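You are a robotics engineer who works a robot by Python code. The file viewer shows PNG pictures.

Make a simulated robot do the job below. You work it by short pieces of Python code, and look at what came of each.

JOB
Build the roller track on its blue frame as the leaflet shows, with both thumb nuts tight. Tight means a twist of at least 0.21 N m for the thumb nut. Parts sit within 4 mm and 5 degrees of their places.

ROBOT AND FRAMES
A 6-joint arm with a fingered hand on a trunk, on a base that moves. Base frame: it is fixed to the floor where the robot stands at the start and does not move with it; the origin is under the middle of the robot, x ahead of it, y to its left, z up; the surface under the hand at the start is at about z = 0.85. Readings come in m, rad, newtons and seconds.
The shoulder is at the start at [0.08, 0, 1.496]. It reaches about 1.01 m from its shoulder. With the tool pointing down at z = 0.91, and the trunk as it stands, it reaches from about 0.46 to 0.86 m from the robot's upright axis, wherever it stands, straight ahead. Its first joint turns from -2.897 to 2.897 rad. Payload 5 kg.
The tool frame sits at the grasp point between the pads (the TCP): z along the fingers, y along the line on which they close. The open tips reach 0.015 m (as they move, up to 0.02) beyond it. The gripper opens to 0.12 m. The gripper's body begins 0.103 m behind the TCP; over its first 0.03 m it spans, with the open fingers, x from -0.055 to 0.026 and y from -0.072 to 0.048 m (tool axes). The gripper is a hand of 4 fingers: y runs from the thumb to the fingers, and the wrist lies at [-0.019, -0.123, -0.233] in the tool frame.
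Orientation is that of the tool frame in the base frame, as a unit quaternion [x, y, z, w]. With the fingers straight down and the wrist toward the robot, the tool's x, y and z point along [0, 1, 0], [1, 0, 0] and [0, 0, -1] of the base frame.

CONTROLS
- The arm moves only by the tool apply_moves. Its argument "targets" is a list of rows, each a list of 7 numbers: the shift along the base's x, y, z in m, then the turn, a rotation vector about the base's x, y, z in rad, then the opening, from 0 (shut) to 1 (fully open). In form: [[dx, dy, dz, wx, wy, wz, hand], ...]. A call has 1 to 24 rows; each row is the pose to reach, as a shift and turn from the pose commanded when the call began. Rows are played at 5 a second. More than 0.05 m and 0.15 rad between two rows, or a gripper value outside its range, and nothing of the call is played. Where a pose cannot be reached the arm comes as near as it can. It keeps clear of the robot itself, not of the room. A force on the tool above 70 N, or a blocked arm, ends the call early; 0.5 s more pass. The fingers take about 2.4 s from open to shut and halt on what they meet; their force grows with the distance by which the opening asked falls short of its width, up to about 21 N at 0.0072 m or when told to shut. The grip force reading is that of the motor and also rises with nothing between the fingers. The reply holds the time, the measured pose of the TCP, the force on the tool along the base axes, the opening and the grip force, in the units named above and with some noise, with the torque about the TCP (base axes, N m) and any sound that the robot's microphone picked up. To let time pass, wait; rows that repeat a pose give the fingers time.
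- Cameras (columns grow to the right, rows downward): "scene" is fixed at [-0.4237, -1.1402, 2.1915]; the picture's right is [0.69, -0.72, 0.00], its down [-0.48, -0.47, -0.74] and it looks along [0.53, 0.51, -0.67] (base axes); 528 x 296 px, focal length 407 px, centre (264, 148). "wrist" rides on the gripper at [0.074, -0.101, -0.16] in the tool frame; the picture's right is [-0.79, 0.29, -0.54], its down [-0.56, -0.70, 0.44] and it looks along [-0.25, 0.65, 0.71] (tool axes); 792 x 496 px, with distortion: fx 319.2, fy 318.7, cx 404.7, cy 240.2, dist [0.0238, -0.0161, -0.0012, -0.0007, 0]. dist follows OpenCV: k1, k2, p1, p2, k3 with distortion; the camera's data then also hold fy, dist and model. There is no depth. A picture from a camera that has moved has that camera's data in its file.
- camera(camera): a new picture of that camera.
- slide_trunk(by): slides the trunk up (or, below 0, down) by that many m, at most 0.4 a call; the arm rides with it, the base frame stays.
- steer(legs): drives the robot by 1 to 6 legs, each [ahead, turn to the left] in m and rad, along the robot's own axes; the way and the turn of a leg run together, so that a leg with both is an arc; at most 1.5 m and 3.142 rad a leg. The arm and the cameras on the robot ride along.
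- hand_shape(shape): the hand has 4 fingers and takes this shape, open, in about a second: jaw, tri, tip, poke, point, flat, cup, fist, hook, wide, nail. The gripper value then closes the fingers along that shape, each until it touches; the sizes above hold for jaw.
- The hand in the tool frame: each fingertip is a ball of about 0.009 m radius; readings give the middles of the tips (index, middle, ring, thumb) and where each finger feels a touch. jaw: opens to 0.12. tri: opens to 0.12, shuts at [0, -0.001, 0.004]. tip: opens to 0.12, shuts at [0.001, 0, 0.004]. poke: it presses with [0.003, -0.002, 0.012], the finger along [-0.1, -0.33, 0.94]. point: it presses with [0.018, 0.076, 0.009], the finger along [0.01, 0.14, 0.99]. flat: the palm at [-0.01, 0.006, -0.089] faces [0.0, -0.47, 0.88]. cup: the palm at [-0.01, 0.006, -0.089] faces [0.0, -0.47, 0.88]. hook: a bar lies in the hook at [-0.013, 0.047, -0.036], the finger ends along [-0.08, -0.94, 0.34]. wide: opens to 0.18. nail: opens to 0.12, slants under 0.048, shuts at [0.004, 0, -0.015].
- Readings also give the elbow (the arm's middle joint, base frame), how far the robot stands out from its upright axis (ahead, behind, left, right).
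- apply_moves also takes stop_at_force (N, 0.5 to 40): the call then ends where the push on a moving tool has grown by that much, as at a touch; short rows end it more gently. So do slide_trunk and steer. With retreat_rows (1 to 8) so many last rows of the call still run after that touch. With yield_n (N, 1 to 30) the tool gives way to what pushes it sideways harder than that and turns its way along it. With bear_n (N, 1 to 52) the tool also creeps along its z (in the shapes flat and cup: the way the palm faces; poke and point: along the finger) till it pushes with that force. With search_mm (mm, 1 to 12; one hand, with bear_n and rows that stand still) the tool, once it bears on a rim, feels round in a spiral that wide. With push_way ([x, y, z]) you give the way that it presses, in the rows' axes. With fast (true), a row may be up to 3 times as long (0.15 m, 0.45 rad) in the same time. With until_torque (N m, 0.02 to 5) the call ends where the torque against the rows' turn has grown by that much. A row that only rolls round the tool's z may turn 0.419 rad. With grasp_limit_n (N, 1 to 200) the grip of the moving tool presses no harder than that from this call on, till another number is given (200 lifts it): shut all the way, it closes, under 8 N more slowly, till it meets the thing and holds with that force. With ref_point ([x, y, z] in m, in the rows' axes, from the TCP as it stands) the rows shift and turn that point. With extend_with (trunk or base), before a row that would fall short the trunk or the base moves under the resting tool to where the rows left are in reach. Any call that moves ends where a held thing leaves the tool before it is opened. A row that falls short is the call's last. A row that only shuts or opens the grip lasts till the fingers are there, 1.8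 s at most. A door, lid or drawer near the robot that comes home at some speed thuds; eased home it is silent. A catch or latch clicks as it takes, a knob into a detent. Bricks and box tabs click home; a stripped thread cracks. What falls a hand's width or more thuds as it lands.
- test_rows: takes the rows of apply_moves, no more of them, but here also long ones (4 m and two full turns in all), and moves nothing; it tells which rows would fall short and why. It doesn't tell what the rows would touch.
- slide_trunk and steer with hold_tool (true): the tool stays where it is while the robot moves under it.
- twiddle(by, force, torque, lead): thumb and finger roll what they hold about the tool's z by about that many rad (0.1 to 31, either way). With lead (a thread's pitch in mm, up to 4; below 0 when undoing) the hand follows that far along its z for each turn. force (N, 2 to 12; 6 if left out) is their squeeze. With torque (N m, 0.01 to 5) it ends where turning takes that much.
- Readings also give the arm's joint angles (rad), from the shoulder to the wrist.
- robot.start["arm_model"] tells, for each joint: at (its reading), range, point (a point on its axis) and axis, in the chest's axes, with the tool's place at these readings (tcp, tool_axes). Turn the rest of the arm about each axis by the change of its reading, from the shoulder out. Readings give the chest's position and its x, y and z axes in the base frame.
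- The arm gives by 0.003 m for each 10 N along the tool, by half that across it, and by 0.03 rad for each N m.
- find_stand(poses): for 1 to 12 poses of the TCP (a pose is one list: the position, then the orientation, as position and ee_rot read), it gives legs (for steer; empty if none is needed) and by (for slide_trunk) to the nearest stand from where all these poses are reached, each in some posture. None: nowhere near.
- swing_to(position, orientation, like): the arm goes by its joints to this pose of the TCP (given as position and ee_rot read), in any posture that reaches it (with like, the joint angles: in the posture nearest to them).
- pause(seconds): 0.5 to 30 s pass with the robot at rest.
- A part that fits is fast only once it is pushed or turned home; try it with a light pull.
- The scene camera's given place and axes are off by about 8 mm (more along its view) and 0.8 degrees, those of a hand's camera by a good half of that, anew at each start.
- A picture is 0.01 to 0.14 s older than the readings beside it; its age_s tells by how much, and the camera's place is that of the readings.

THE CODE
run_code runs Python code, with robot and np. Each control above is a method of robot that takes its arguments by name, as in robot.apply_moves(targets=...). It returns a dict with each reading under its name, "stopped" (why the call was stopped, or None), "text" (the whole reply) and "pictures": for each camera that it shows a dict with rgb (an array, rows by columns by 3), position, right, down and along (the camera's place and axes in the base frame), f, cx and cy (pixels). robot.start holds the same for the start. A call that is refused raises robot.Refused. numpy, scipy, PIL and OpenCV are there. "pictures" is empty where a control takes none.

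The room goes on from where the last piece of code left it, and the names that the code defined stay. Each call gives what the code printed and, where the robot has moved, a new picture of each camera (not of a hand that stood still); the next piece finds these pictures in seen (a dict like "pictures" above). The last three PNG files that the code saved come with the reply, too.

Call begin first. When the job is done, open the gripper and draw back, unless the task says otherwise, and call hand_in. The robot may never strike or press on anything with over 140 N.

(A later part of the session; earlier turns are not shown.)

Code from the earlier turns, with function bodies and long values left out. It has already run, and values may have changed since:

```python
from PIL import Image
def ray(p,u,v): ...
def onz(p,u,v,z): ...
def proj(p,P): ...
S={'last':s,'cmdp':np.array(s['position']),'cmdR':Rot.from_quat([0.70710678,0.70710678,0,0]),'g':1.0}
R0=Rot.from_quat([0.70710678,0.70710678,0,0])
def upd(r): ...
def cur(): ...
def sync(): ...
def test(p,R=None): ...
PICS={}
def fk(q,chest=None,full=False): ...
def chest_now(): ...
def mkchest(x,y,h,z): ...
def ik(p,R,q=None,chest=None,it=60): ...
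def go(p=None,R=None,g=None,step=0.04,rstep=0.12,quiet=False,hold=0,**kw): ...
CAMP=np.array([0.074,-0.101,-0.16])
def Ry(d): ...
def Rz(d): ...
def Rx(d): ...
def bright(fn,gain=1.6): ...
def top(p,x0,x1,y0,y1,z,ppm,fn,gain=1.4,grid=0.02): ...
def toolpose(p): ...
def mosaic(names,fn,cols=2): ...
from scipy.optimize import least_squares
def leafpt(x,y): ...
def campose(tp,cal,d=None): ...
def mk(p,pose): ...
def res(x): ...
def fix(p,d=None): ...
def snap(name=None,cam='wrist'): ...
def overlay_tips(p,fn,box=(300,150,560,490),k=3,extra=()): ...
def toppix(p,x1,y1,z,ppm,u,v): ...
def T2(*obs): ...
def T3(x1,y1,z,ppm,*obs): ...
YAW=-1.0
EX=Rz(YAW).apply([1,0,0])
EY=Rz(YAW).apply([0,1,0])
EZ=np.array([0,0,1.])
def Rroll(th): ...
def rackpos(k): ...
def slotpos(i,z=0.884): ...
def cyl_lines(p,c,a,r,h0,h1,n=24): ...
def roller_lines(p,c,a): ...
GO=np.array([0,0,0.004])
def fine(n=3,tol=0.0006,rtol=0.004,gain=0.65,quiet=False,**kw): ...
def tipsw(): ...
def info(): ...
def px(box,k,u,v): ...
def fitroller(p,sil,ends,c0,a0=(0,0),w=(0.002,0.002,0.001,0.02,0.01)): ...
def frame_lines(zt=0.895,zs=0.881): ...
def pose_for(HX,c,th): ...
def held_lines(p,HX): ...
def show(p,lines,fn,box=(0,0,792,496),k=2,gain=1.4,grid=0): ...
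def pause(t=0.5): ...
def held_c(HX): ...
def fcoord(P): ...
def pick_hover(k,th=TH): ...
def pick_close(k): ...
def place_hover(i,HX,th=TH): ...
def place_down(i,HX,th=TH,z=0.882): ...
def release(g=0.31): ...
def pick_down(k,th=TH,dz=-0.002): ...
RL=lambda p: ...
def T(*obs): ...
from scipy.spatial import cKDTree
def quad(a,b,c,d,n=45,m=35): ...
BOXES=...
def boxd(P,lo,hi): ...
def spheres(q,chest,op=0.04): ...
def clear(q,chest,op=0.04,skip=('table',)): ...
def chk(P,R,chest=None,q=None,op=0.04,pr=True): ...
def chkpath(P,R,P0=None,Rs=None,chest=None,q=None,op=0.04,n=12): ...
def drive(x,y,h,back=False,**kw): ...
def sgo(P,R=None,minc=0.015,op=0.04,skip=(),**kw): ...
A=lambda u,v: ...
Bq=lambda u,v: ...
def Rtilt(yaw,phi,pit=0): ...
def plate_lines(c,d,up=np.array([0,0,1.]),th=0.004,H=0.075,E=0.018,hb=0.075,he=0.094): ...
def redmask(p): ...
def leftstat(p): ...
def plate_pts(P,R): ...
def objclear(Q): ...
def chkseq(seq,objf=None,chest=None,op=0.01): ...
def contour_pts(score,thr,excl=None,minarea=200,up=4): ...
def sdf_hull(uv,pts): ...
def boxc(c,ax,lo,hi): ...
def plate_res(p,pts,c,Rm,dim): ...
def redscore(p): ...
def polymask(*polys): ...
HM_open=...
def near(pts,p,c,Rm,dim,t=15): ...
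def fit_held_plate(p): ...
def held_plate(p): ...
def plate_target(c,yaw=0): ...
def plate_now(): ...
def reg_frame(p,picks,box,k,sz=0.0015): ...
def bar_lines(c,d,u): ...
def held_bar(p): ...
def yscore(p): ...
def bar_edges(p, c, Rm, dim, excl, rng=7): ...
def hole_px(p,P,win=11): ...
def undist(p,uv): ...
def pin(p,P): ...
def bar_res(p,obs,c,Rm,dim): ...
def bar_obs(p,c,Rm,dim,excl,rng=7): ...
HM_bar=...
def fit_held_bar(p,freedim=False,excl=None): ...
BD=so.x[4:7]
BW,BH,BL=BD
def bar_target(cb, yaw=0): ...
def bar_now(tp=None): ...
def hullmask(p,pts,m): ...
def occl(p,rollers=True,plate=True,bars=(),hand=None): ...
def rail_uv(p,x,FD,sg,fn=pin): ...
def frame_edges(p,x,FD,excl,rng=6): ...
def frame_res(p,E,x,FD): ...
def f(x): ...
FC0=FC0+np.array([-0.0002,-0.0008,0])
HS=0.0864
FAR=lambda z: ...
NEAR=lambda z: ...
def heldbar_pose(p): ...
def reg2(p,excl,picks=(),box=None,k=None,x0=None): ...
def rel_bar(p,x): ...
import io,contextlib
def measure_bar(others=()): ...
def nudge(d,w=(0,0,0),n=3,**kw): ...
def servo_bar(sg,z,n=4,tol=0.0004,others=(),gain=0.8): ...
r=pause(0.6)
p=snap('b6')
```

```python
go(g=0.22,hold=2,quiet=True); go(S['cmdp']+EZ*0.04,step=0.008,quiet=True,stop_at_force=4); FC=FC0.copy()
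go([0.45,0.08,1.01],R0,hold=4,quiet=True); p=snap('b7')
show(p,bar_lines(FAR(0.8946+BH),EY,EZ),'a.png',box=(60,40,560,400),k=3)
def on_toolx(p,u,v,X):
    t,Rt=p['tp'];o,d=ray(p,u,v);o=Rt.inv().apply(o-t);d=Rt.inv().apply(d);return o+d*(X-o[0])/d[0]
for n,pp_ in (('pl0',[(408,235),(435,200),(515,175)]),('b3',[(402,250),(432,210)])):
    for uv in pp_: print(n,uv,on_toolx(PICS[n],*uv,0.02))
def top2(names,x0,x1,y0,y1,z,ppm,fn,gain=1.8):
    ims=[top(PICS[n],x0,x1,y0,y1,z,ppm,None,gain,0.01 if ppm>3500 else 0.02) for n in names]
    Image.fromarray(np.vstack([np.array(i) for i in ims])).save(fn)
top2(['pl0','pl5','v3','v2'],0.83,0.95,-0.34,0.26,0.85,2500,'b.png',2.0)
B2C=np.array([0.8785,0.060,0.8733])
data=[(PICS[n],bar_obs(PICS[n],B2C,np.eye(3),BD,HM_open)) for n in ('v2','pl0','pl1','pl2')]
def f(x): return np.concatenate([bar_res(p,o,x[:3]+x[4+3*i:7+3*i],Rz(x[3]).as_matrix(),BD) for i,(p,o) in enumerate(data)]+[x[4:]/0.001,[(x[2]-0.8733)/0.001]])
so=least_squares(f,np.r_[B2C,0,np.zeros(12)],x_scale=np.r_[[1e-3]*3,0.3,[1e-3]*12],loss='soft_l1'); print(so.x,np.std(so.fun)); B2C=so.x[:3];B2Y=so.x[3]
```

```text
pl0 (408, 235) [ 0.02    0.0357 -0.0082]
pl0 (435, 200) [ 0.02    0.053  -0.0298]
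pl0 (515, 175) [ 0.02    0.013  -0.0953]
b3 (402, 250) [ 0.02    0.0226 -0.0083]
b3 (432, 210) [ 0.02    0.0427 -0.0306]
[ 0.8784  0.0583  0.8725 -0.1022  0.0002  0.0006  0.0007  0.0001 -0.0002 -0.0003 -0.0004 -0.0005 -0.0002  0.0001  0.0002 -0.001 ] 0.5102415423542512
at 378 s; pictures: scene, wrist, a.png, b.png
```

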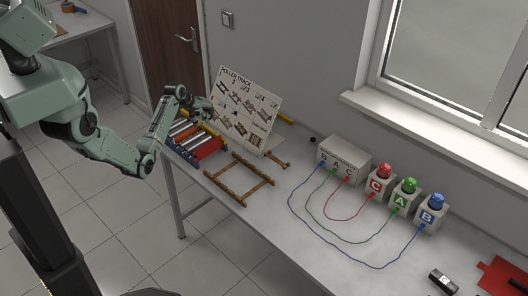

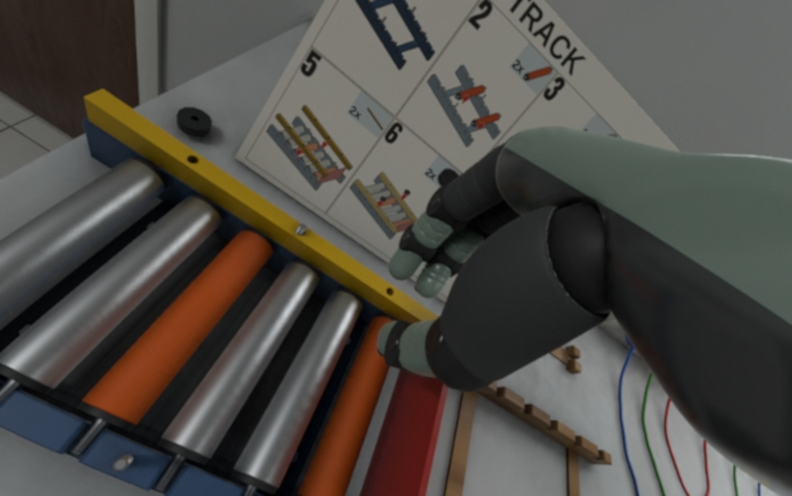

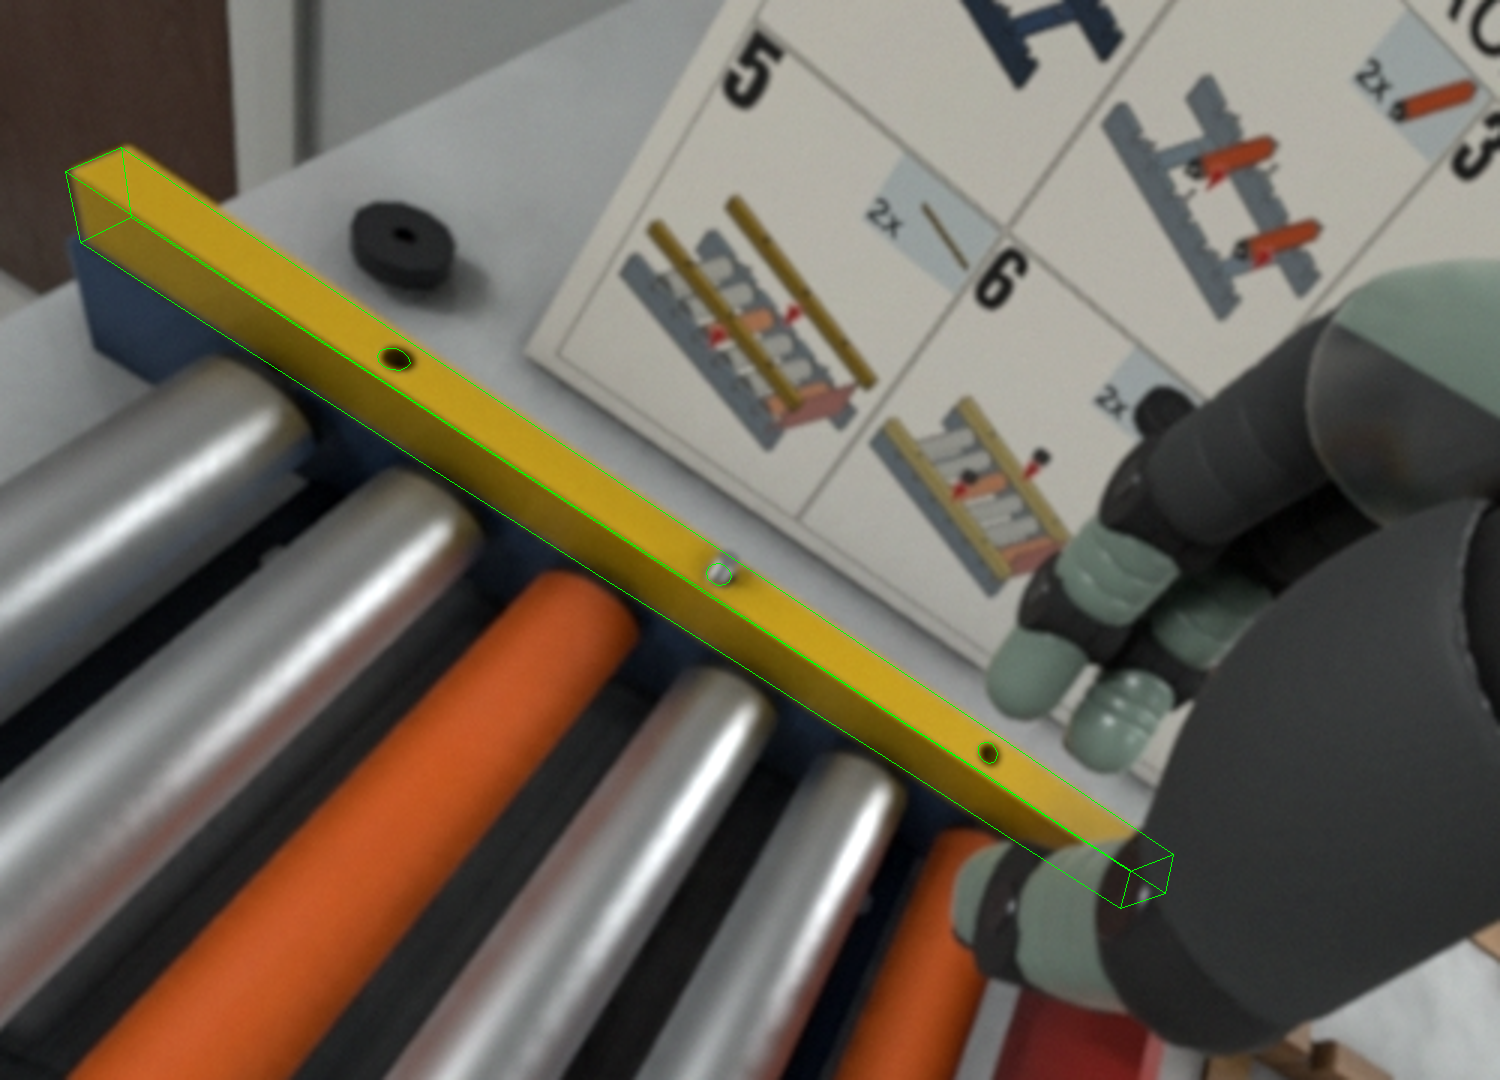

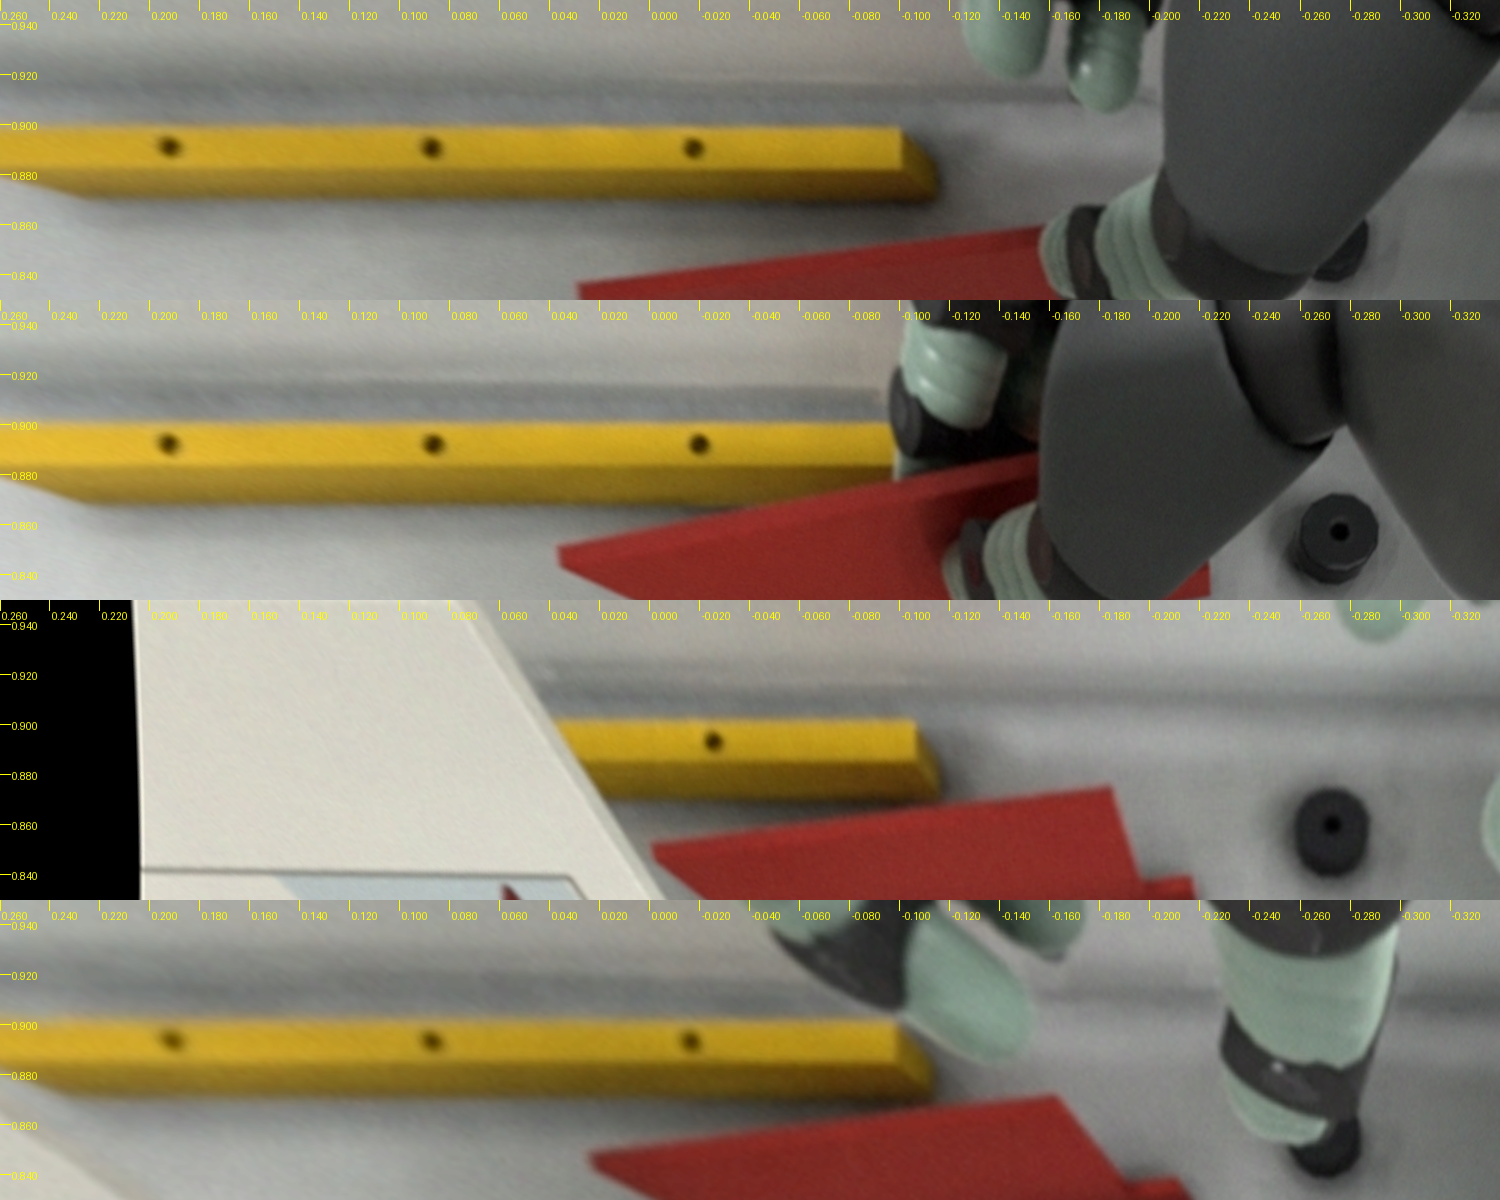

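```python
WALLX=0.912; SH={'s':'tri'}
BOXES['frame']=([0.32,-0.02,0.85],[0.52,0.335,0.93]); BOXES['brace']=([0.62,-0.09,0.85],[0.765,0.2,0.9])
G1=quad((0.60,-0.085,0.85),(0.762,-0.085,0.85),(0.70,-0.085,1.06),(0.69,-0.085,1.06),15,15)
LEAF=cKDTree(np.vstack([quad((0.578,-0.168,0.85),(0.582,0.252,0.85),(0.744,0.254,1.117),(0.724,-0.168,1.117)),G1,G1+[0,0.25,0]]))
def hand_sph(op,shape):
    C=[];Rr=[];N=[]
    def seg(a,b,r,n,nm):
        for t in np.linspace(0,1,n): C.append(np.array(a)*(1-t)+np.array(b)*t); Rr.append(r); N.append(nm)
    seg((-0.019,-0.081,-0.177),(-0.018,-0.03,-0.125),0.04,4,'palm0')
    for x in (-0.04,-0.015,0.008): seg((x,-0.04,-0.13),(x,0.028,-0.095),0.021,5,'palm')
    yt=op/2+0.009
    act={'tri':(0.011,-0.011),'tip':(0.004,),'nail':(0.004,),'point':(),'jaw':(0.008,-0.014,-0.036)}[shape]
    for x in act:
        seg((x,0.033,-0.085),(x,yt+0.03,-0.031),0.012,5,'fing'); seg((x,yt+0.03,-0.031),(x,yt+0.011,-0.008),0.011,3,'fing'); seg((x,yt+0.011,-0.008),(x,yt,0.004),0.009,2,'ftip')
    for x in {'tri':(-0.036,),'tip':(-0.014,-0.036),'nail':(-0.014,-0.036),'point':(-0.014,-0.036),'jaw':()}[shape]:
        seg((x,0.033,-0.085),(x,0.025,-0.04),0.012,4,'curl'); seg((x,0.025,-0.04),(x,-0.003,-0.05),0.011,3,'curl')
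    if shape=='point':
        seg((0.014,0.035,-0.085),(0.017,0.07,-0.035),0.012,5,'fing'); seg((0.017,0.07,-0.035),(0.018,0.075,0.0),0.009,4,'ftip')
        seg((0,-0.045,-0.11),(0.015,-0.035,-0.05),0.02,4,'thumb'); seg((0.015,-0.035,-0.05),(0.015,0.0,-0.025),0.012,4,'thumb')
    else:
        seg((0,-0.05,-0.11),(0,-0.025-op/2,-0.05),0.02,4,'thumb'); seg((0,-0.025-op/2,-0.05),(0,-yt,0.004),0.011,5,'ttip')
    seg(CAMP,CAMP,0.03,1,'cam')
    return np.array(C),Rr,N
def spheres(q,chest,op=0.04):
    pp,Rt,pts,axs=fk(q,chest,True); C=[];Rr=[];N=[]
    def seg(a,b,r,n,nm):
        for t in np.linspace(0,1,n): C.append(a*(1-t)+b*t); Rr.append(r); N.append(nm)
    seg(pts[1],pts[2],0.065,8,'upper'); seg(pts[2],pts[3],0.055,4,'elbow'); seg(pts[3],pts[4],0.045,10,'fore'); seg(pts[4],pts[4],0.055,1,'wrist'); seg(pts[4],pts[5],0.042,4,'wrist2')
    c,r,n=hand_sph(op,SH['s'])
    return np.vstack([C,pp+c@Rt.T]),np.array(Rr+r),N+n
ch=mkchest(0.13,-0.17,0,1.5); qs=np.array([0.3,0.5,0,1.0,0.8,-1.1,-0.5])
def score(poses,op,ch,excl_tip=True):
    w=9;wn=None;mm=9
    for P,R in poses:
        q,e,m=ik(P,R,qs,ch)
        if e>0.001 or m<0.1 or q[1]<-0.25: return -1,None,None
        c=clear(q,ch,op); mm=min(mm,m)
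        for k,v in c.items():
            if v[0]<w and not(v[1]=='ftip' and k=='wall'): w=v[0];wn=(k,v[1])
    return w,wn,mm
NUT2=np.array([0.8488,-0.271,0.858])
SH['s']='tip'; res_=[]
for yaw in (-30,0,30,60,75,90,105):
    for lean in (0,10,15,20,25,30):
        R=Rz(yaw)*Rx(lean)*R0
        res_.append((*score([(NUT2+EZ*0.002-R.apply(GO),R)],0.04,ch),yaw,lean))
        R=Rz(yaw)*Rx(-lean)*R0
        res_.append((*score([(NUT2+EZ*0.002-R.apply(GO),R)],0.04,ch),yaw,-lean))
for r_ in sorted(res_,key=lambda r:-r[0])[:8]: print(r_)
SH['s']='point'; TIP=np.array([0.018,0.075,0.0]); res_=[]
for yaw in (0,20,40,60,80):
    for phi in (0,15,30,45):
        for pit in (0,-15,-30):
            R=Rx(phi)*Ry(pit)*Rz(yaw)*R0
            res_.append((*score([(np.array(T_)-R.apply(TIP),R) for T_ in ((0.8784,-0.098,0.882),(0.845,-0.22,0.882))],0.04,ch),yaw,phi,pit,round(R.apply([0.01,0.14,0.99])[2],2)))
for r_ in sorted(res_,key=lambda r:-r[0])[:10]: print(r_)
```

```text
(0.01, ('table', 'fing'), 0.843, 60, -15)
(0.01, ('table', 'fing'), 0.68, 75, -15)
(0.009, ('wall', 'palm'), 0.786, 60, -10)
(0.009, ('table', 'fing'), 0.892, 60, -20)
(0.009, ('table', 'fing'), 0.768, 75, -20)
(0.008, ('wall', 'fing'), 1.121, 30, -20)
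(0.008, ('table', 'fing'), 1.186, 30, -25)
(0.008, ('table', 'fing'), 0.953, 60, -25)
(0.008, ('box', 'palm0'), 0.736, 60, 0, -15, np.float64(-0.94))
(0.003, ('wall', 'curl'), 0.719, 80, 0, -30, np.float64(-0.85))
(-0.005, ('table', 'thumb'), 0.873, 40, 15, -30, np.float64(-0.75))
(-0.007, ('leaf', 'cam'), 1.085, 40, 0, -30, np.float64(-0.81))
(-0.008, ('leaf', 'cam'), 0.707, 40, 0, 0, np.float64(-0.99))
(-0.009, ('leaf', 'cam'), 0.814, 0, 45, 0, np.float64(-0.69))
(-0.01, ('table', 'curl'), 0.533, 20, 45, -15, np.float64(-0.61))
(-0.01, ('box', 'palm0'), 0.868, 60, 0, -30, np.float64(-0.83))
(-0.011, ('wall', 'curl'), 0.486, 80, 0, -15, np.float64(-0.95))
(-0.013, ('leaf', 'cam'), 1.098, 20, 15, -30, np.float64(-0.75))
at 378 s; pictures: none, as the robot has not moved
```

```python
def score(poses,op,ch):
    w=9;wn=None;mm=9
    for P,R in poses:
        q,e,m=ik(P,R,qs,ch)
        if e>0.001 or m<0.1 or q[1]<-0.25: return -1,None,None
        C,Rr,N=spheres(q,ch,op); N=np.array(N); mm=min(mm,m)
        ds={'leaf':LEAF.query(C)[0]-Rr,'wall':WALLX-C[:,0]-Rr+np.where(N=='ftip',0.02,0)}
        for k,(lo,hi) in BOXES.items():
            ds[k]=boxd(C,lo,hi)-Rr+(np.where(np.isin(N,['ftip','ttip']),1,np.where(N=='fing',0.03,0.01)) if k=='table' else 0)
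        for k,d in ds.items():
            if d.min()<w: w=round(float(d.min()),3);wn=(k,str(N[d.argmin()]))
    return w,wn,mm
SH['s']='tip'; res_=[]
for yaw in (0,15,30,45,60,75,90):
    for lean in (0,-10,-15,-20,-25):
      for pit in (0,-10):
        R=Rz(yaw)*Ry(pit)*Rx(lean)*R0
        res_.append((*score([(NUT2+EZ*0.002-R.apply(GO),R)],0.04,ch),yaw,lean,pit))
for r_ in sorted(res_,key=lambda r:-r[0])[:8]: print(r_)
SH['s']='point'
for T_ in ((0.8784,-0.098,0.882),(0.86,-0.17,0.882),(0.84,-0.23,0.882)):
    res_=[]
    for yaw in (0,15,30,45,60,75):
        for phi in (-10,0,10,20,30,45):
            for pit in (0,-10,-20,-30):
                R=Rx(phi)*Ry(pit)*Rz(yaw)*R0
                res_.append((*score([(np.array(T_)-R.apply(TIP),R)],0.04,ch),yaw,phi,pit,round(float(R.apply([0.01,0.14,0.99])[2]),2)))
    print(T_)
    for r_ in sorted(res_,key=lambda r:-r[0])[:6]: print(r_)
```

```text
(0.028, ('box', 'wrist2'), 0.807, 75, -25, 0)
(0.027, ('wall', 'fing'), 1.162, 45, -25, -10)
(0.027, ('wall', 'curl'), 0.953, 60, -25, 0)
(0.025, ('wall', 'fing'), 1.088, 45, -20, -10)
(0.023, ('wall', 'fing'), 1.017, 45, -15, -10)
(0.023, ('wall', 'fing'), 1.092, 45, -25, 0)
(0.023, ('box', 'cam'), 0.768, 75, -20, 0)
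(0.022, ('wall', 'curl'), 0.892, 60, -20, 0)
(0.8784, -0.098, 0.882)
(0.023, ('wall', 'curl'), 1.059, 60, 0, -30, -0.83)
(0.022, ('table', 'thumb'), 0.86, 60, 10, -30, -0.79)
(0.021, ('leaf', 'cam'), 1.065, 60, -10, -30, -0.84)
(0.016, ('leaf', 'cam'), 0.949, 45, 10, -10, -0.93)
(0.015, ('table', 'thumb'), 0.808, 45, 20, -20, -0.81)
(0.015, ('wall', 'curl'), 0.927, 60, -10, -20, -0.92)
(0.86, -0.17, 0.882)
(0.041, ('wall', 'curl'), 0.964, 60, -10, -30, -0.84)
(0.04, ('wall', 'palm'), 0.854, 45, 0, -10, -0.96)
(0.039, ('leaf', 'cam'), 0.818, 30, 10, 0, -0.96)
(0.039, ('leaf', 'cam'), 1.006, 45, -10, -20, -0.9)
(0.036, ('table', 'thumb'), 1.151, 45, -10, -30, -0.82)
(0.036, ('table', 'thumb'), 0.991, 45, 0, -20, -0.9)
(0.84, -0.23, 0.882)
(0.05, ('box', 'palm0'), 0.94, 30, -10, -10, -0.95)
(0.047, ('leaf', 'cam'), 0.766, 30, -10, 0, -0.99)
(0.043, ('wall', 'palm'), 0.663, 45, -10, 0, -0.99)
(0.039, ('table', 'thumb'), 1.116, 30, -10, -20, -0.89)
(0.039, ('box', 'palm0'), 0.792, 45, -10, -10, -0.96)
(0.034, ('box', 'palm0'), 0.674, 60, -10, -10, -0.97)
at 378 s; pictures: none, as the robot has not moved
```

```python
SH['s']='tri'
sgo([0.40,-0.1,1.05],R0,quiet=True); sgo([0.32,-0.30,1.05],Rz(20)*R0,quiet=True)
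r=upd(robot.hand_shape(shape='tip')); SH['s']='tip'; go(g=0.33,hold=2,quiet=True); print(S['last']['fingertips'],S['last']['width'])
r=upd(robot.steer(legs=[[0.34,0]])); r=pause(); sync(); print(r['robot x, y, heading'],r['chest position'],r['position'])
Rn=Rz(60)*Rx(-22)*R0; Pn=NUT2+EZ*0.002-Rn.apply(GO)
chkseq([([0.74,-0.29,1.0],Rz(45)*Rx(-15)*R0),(Pn+EZ*0.06,Rn),(Pn,Rn)],op=0.04)
```

```text
chk err 0 marg 0.439 {}
  chk err 0 marg 0.265 {}
[[-0.0002, 0.0285, 0.0047], [-0.011, -0.0033, -0.0551], [-0.0334, -0.0084, -0.0653], [0.0016, -0.0303, 0.0029]] 0.04
[0.106, -0.1648, 0.015] [0.1106, -0.1644, 1.4966] [0.6633, -0.2902, 1.0501]
path to [ 0.74 -0.29  1.  ] q [ 0.42  0.28  0.    1.75  0.5  -1.54 -1.17] err 0.0001 marg 0.259 {'leaf': (0.062, 'palm'), 'box': (0.06, 'ttip')}
path to [ 0.848 -0.27   0.924] q [ 0.34  0.48  0.    1.18  0.6  -1.22 -1.58] err 0.0001 marg 0.472 {'leaf': (0.062, 'palm'), 'wall': (0.024, 'curl'), 'sill': (0.047, 'palm0'), 'box': (0.057, 'thumb'), 'table': (0.069, 'fing')}
path to [ 0.848 -0.27   0.864] q [ 0.34  0.5   0.    0.97  0.65 -1.07 -1.7 ] err 0.0001 marg 0.785 {'wall': (0.024, 'curl'), 'sill': (0.047, 'palm0'), 'box': (0.043, 'wrist2'), 'table': (0.009, 'fing')}
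at 388 s; pictures: scene, wrist
```

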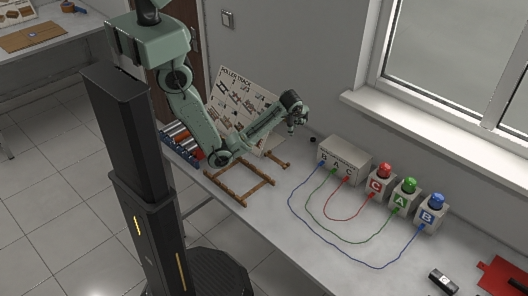

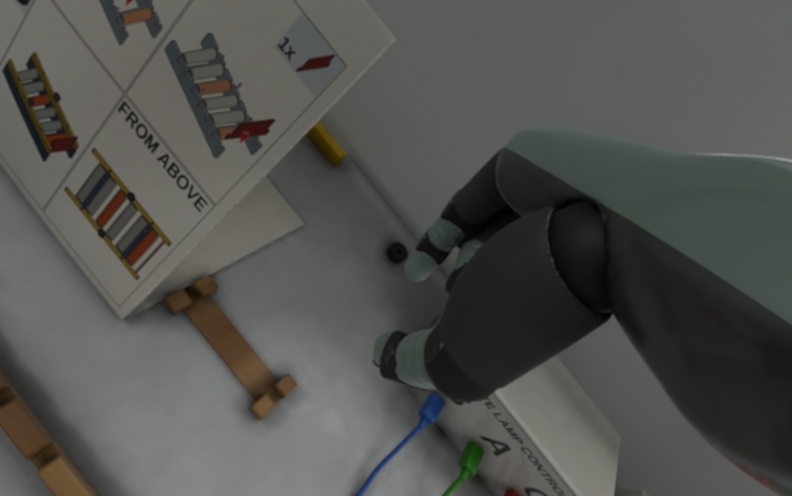

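```python
sgo([0.74,-0.29,1.0],Rz(45)*Rx(-15)*R0,quiet=True); sgo([0.80,-0.29,0.96],Rn,quiet=True,hold=3); snap('n0')
sgo(Pn+EZ*0.04,Rn,step=0.015,quiet=True,hold=2); fine(2); p=snap('n1')
def nut_lines(p,c,r=0.0145,h=0.014,a=EZ): return cyl_lines(p,np.array(c),a,r,0,h)+cyl_lines(p,np.array(c),a,0.003,h,h,12)[:1]
show(p,nut_lines(p,[*NUT2[:2],0.85]),'a.png',box=(320,230,480,390),k=7,gain=2.5,grid=10)
p=PICS['n0'];u,v=proj(p,NUT2)[0].astype(int); print(u,v); show(p,nut_lines(p,[*NUT2[:2],0.85]),'b.png',box=(u-50,v-50,u+50,v+50),k=8,gain=2.5,grid=10);
```

```text
chk err 0.0001 marg 0.279 {}
  chk err 0.0001 marg 0.484 {'box': (0.046, 'thumb')}
  chk err 0.0001 marg 0.631 {'wall': (0.024, 'curl'), 'box': (0.046, 'thumb'), 'table': (0.049, 'fing')}
fine [ 0.8492 -0.2712  0.9032] err [ 0.0017 -0.0009 -0.0005] [ 0.0013 -0.0022 -0.006 ]
349 296
at 394 s; pictures: scene, wrist, a.png, b.png
```

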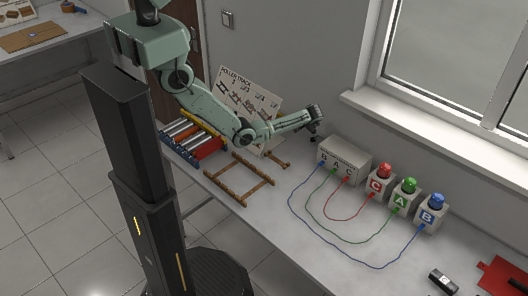

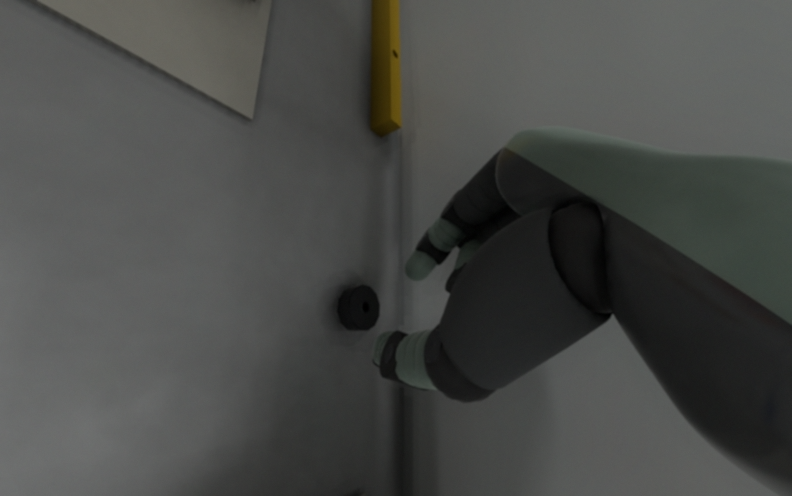

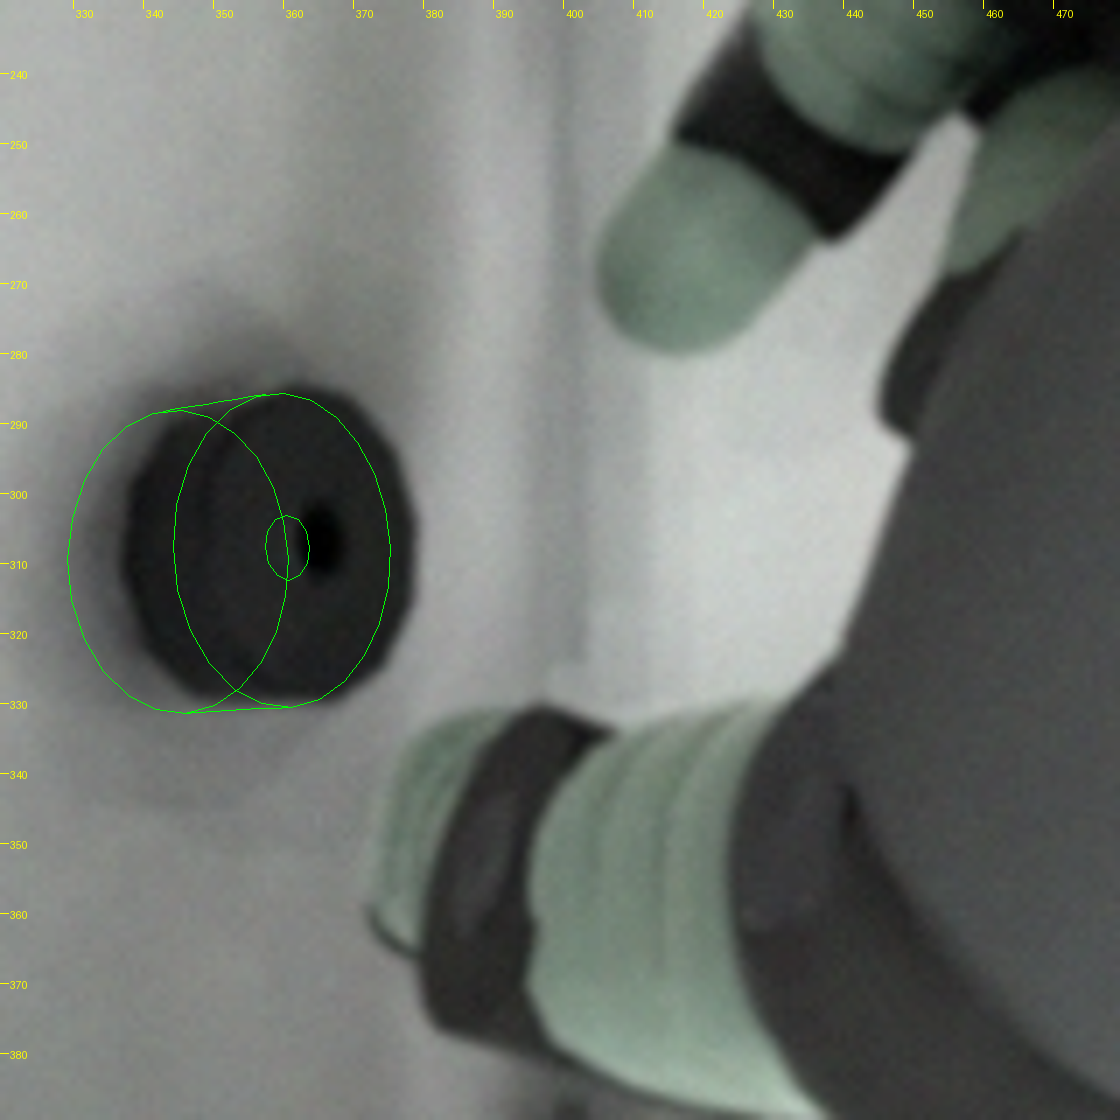

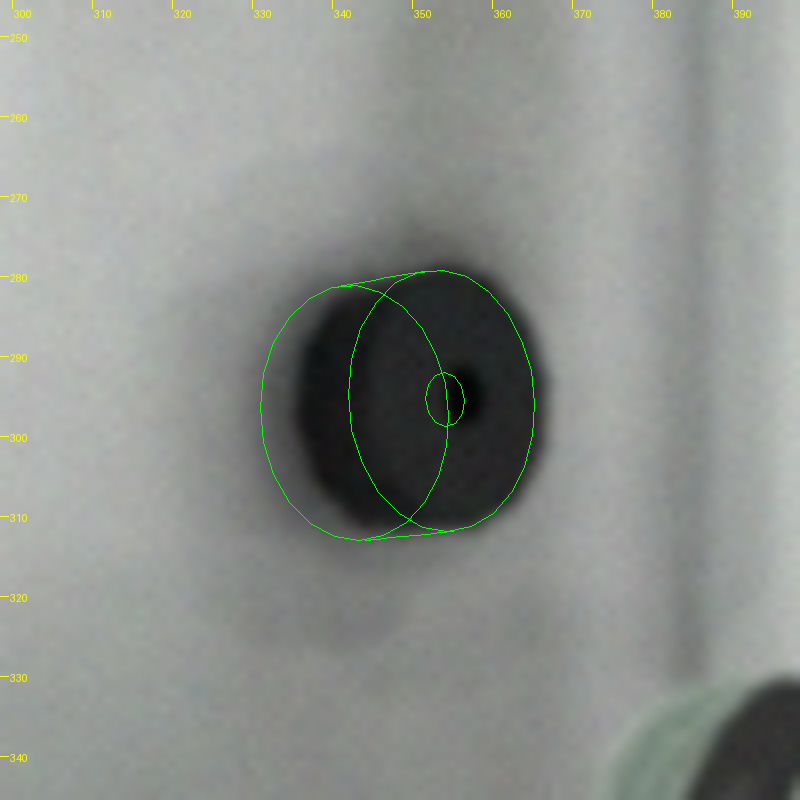

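```python
print(T(('n1',365.2,306.5),('n0',356.2,295),A(574,1218),('pl2',599,352)))
a=onz(PICS['n1'],365.2,306.5,0.8658); print(a,onz(PICS['n0'],356.2,295,0.8658))
GT=np.array([0.0005,-0.0005,0.004])
Pn=np.array([a[0],a[1],0.8615])-Rn.apply(GT)
go(Pn+EZ*0.012,Rn,step=0.007,hold=2,quiet=True,stop_at_force=3); fine(2)
go(Pn,Rn,step=0.003,hold=2,quiet=True,stop_at_force=3); fine(1); print(tipsw()[[0,3]]-a)
go(g=0.0,hold=3,grasp_limit_n=8); print(S['last']['fingertips'])
tg,Rg=cur(); NH=Rg.inv().apply(np.array([a[0],a[1],0.85])-tg); print(NH,tg)
go(S['cmdp']+EZ*0.02,step=0.005,quiet=True,hold=2)
p=snap('n2'); show(p,[],'a.png',box=(330,230,490,390),k=6,gain=2.5,grid=10);
```

```text
(array([ 0.8475, -0.2711,  0.8686]), [0.0007, 0.0005, 0.0004, 0.0003])
[ 0.8513 -0.2702  0.8658] [ 0.8495 -0.2707  0.8658]
fine [ 0.8513 -0.2683  0.8772] err [ 0.0007  0.0009 -0.0002] [-0.0024  0.0032 -0.0007]
  > touch: [[0.0042, 0.0308, 0.0156], -, -, -]
fine [ 0.8521 -0.2695  0.8659] err [ 0.0015 -0.0003  0.0005] [ 0.0021 -0.0041 -0.0012]
[[ 0.0167  0.0249 -0.0048]
 [-0.0126 -0.0248 -0.0035]]
t 402.0 pos [0.8519, -0.2696, 0.8657] rot [0.255, 0.948, -0.047, 0.186] F [0.0, -0.8, 3.6] M [0.04, -0.02, 0.01] w 0.0237 gf 8.2 stop None
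  > touch: [[0.0039, 0.0178, 0.0061], -, -, [0.0021, -0.0132, 0.0023]]
[[0.0006, 0.0211, 0.0048], [-0.011, -0.0039, -0.068], [-0.0322, -0.0071, -0.0756], [0.0002, -0.0204, 0.0025]]
[ 0.0062 -0.0009  0.0144] [ 0.8519 -0.2696  0.8657]
  > touch: [[0.004, 0.0145, 0.0044], -, -, [0.0022, -0.013, 0.0036]]
at 404 s; pictures: scene, wrist, a.png
```

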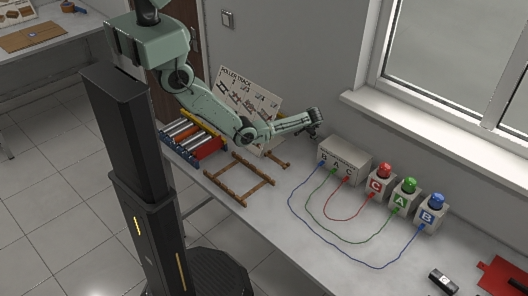

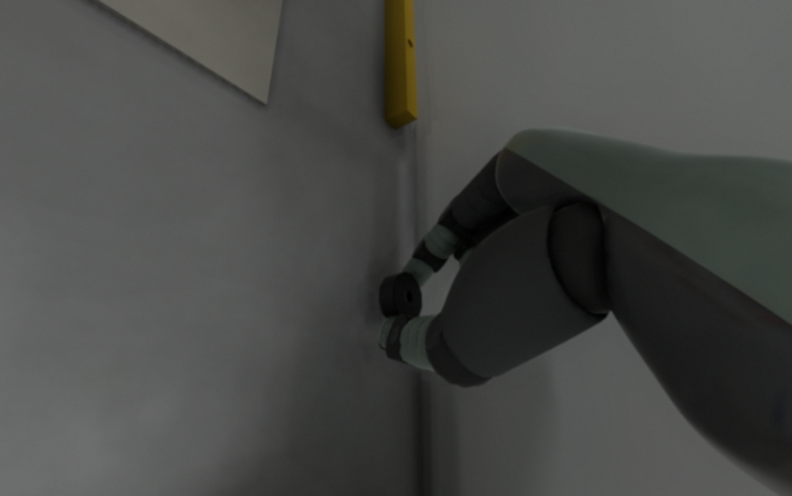

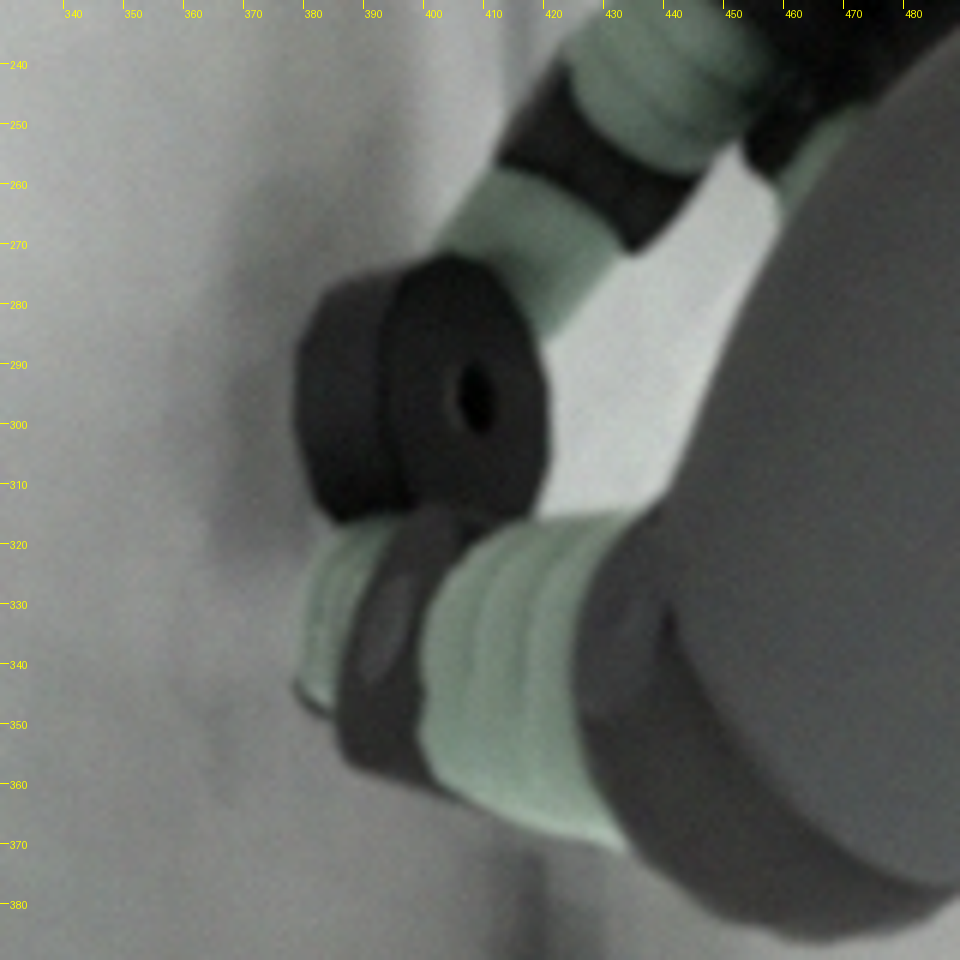

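```python
spot=np.array([0.57,-0.37,0.85]); Ps=spot-Rn.apply(NH)
chkseq([([0.80,-0.27,0.93],Rn),([0.68,-0.30,0.93],Rn),(Ps+EZ*0.04,Rn),(Ps,Rn)],op=0.03)
test(Ps,Rn)
sgo([0.80,-0.27,0.93],Rn,step=0.015,op=0.03,quiet=True); sgo([0.68,-0.30,0.93],Rn,step=0.02,op=0.03,quiet=True); sgo(Ps+EZ*0.03,Rn,step=0.02,op=0.03,quiet=True,hold=2); fine(1)
p=snap('n3'); show(p,[],'a.png',box=(330,230,490,390),k=6,gain=2.0,grid=10);
```

```text
path to [ 0.8  -0.27  0.93] q [ 0.37  0.36  0.    1.4   0.59 -1.31 -1.55] err 0.0001 marg 0.694 {'wall': (0.021, 'curl'), 'sill': (0.057, 'wrist2'), 'box': (0.058, 'palm0'), 'table': (0.03, 'fing')}
path to [ 0.68 -0.3   0.93] q [ 0.53  0.12  0.    1.73  0.64 -1.48 -1.62] err 0 marg 0.524 {'leaf': (0.059, 'palm'), 'wall': (0.072, 'curl'), 'box': (0.054, 'thumb'), 'table': (0.075, 'fing')}
path to [ 0.571 -0.369  0.906] q [ 0.83  0.01  0.    1.8   0.73 -1.63 -1.88] err 0 marg 0.375 {'leaf': (0.066, 'palm'), 'box': (0.07, 'curl'), 'table': (0.051, 'fing')}
path to [ 0.571 -0.369  0.866] q [ 0.83 -0.    0.    1.69  0.72 -1.54 -1.96] err 0 marg 0.375 {'table': (0.011, 'fing')}
every row is in reach
fingertips at the last pose, as now bent (base frame): [[0.583, -0.352, 0.86], [0.556, -0.365, 0.933], [0.57, -0.375, 0.949], [0.562, -0.387, 0.862]]
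  chk err 0.0001 marg 0.694 {'wall': (0.025, 'curl'), 'table': (0.034, 'fing')}
  > touch: [[0.0039, 0.0153, 0.004], -, -, [0.0023, -0.0127, 0.0029]]
  chk err 0.0001 marg 0.524 {}
  > touch: [[0.0035, 0.0149, 0.0034], -, -, [0.0023, -0.0128, 0.0026]]
  chk err 0 marg 0.398 {'table': (0.041, 'fing')}
  > touch: [[0.0036, 0.0144, 0.004], -, -, [0.0016, -0.0128, 0.0029]]
fine [ 0.5701 -0.3702  0.8952] err [-0.0006 -0.0009 -0.0005] [-0.0038 -0.0005  0.0014]
at 409 s; pictures: scene, wrist, a.png
```

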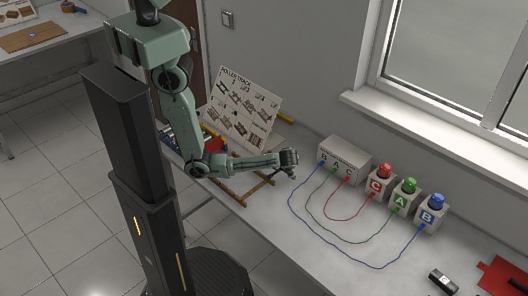

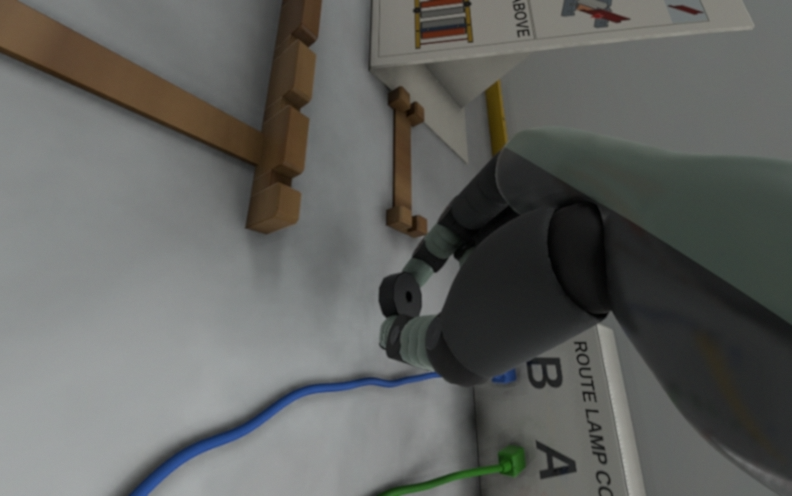

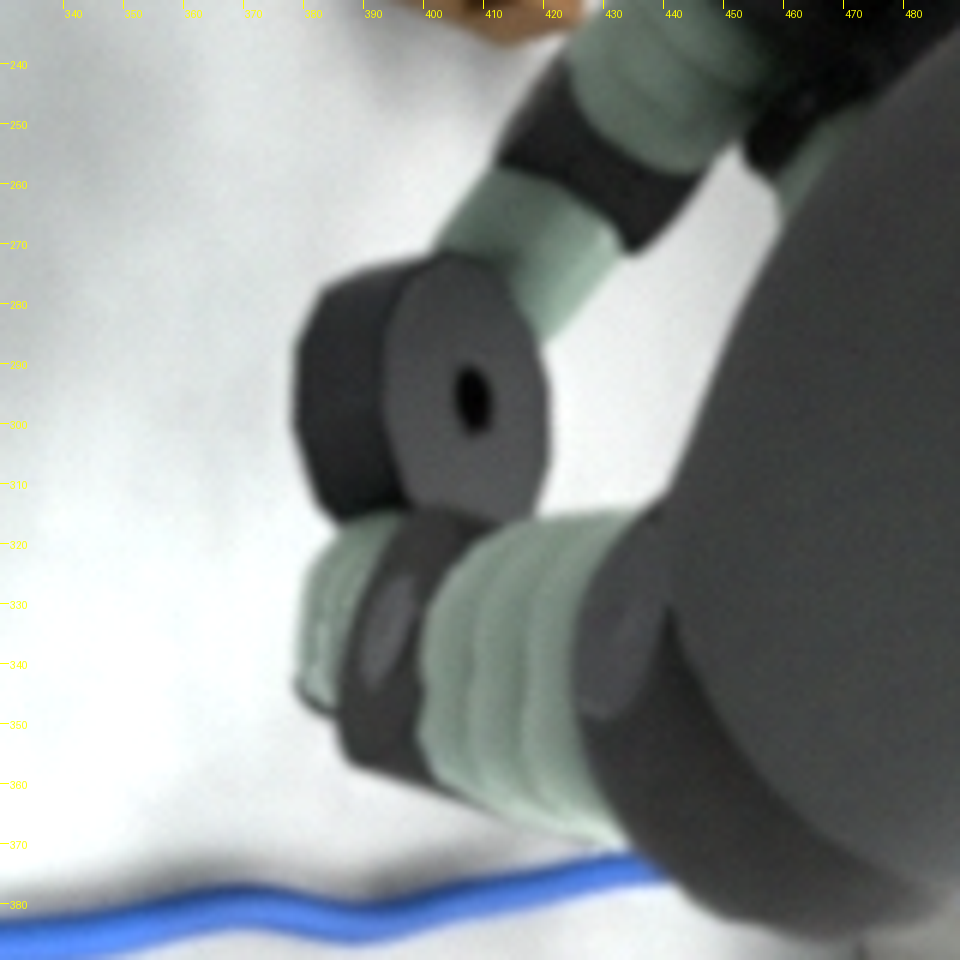

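```python
go(Ps-EZ*0.002,Rn,step=0.003,stop_at_force=2.5); pause(); sync()
go(g=0.33,hold=2,quiet=True); go(S['cmdp']+EZ*0.04,step=0.008,quiet=True,hold=2); p=snap('n4'); show(p,nut_lines(p,spot,h=0.018),'a.png',box=(300,230,460,390),k=6,gain=2.0,grid=10)
sgo([0.62,-0.33,1.02],Rz(50)*R0,quiet=True,minc=0.0)
r=upd(robot.hand_shape(shape='point')); SH['s']='point'; r=pause(1); print(r['text']); S['g']=1.0
r=go(g=1.0,hold=3); print(r['fingertips'])
```

```text
STOP stopped in row 11: the force on the tool changed by as much as was asked; the commanded pose now lies on the row's line, as far along as the tool got []
t 412.1 pos [0.5708, -0.3687, 0.8675] rot [0.253, 0.948, -0.05, 0.185] F [0.6, -0.4, 0.7] M [0.01, -0.03, 0.0] w 0.0234 gf 8.5 stop stopped in row 11: the force on the tool changed by as much as was asked; the commanded pose now lies on the row's line, as far along as the tool got
  > touch: [[0.003, 0.0164, 0.0061], -, -, [0.0017, -0.013, 0.0029]]
 DEV [ 0.0007  0.0022 -0.0032] [-0.0008  0.0047 -0.0001]
  chk err 0 marg 0.051 {}
clock: 420.1
position: [0.6208, -0.3309, 1.0172]
ee_rot: [0.344, 0.939, 0.0, -0.001]
contact_force: [1.1, 0.0, 0.9]
mean force: [0.04, -0.19, -0.03]
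moment: [-0.03, -0.01, 0.0]
width: 0.1152
grip_force: 0.1
shape: point
fingertips: [[0.0176, 0.0754, 0.0003], [-0.0131, -0.0083, -0.0672], [-0.033, -0.0121, -0.0747], [0.0218, 0.0359, -0.0316]]
joint angles: [0.654, 0.265, 0.0, 1.833, 0.702, -1.95, -1.19]
elbow: [0.3036, -0.2505, 1.1108]
trunk travel left (down, up): [-0.774, 0.066]
robot x, y, heading: [0.1059, -0.1648, 0.015]
stands out: [0.578, 0.296, 0.338, 0.343]
chest position: [0.1091, -0.1656, 1.4948]
chest axes: [[0.9999, 0.0166, 0.0], [-0.0166, 0.9999, 0.0001], [0.0, -0.0001, 1.0]]
t 420.9 pos [0.6207, -0.3308, 1.0172] rot [0.344, 0.939, 0.0, -0.001] F [0.3, 0.4, -0.1] M [-0.01, 0.01, 0.0] w 0.1152 gf 0.0 stop None
[[0.0176, 0.0754, 0.0003], [-0.0131, -0.0083, -0.0672], [-0.033, -0.0121, -0.0747], [0.0218, 0.0359, -0.0316]]
at 421 s; pictures: scene, wrist, a.png
```

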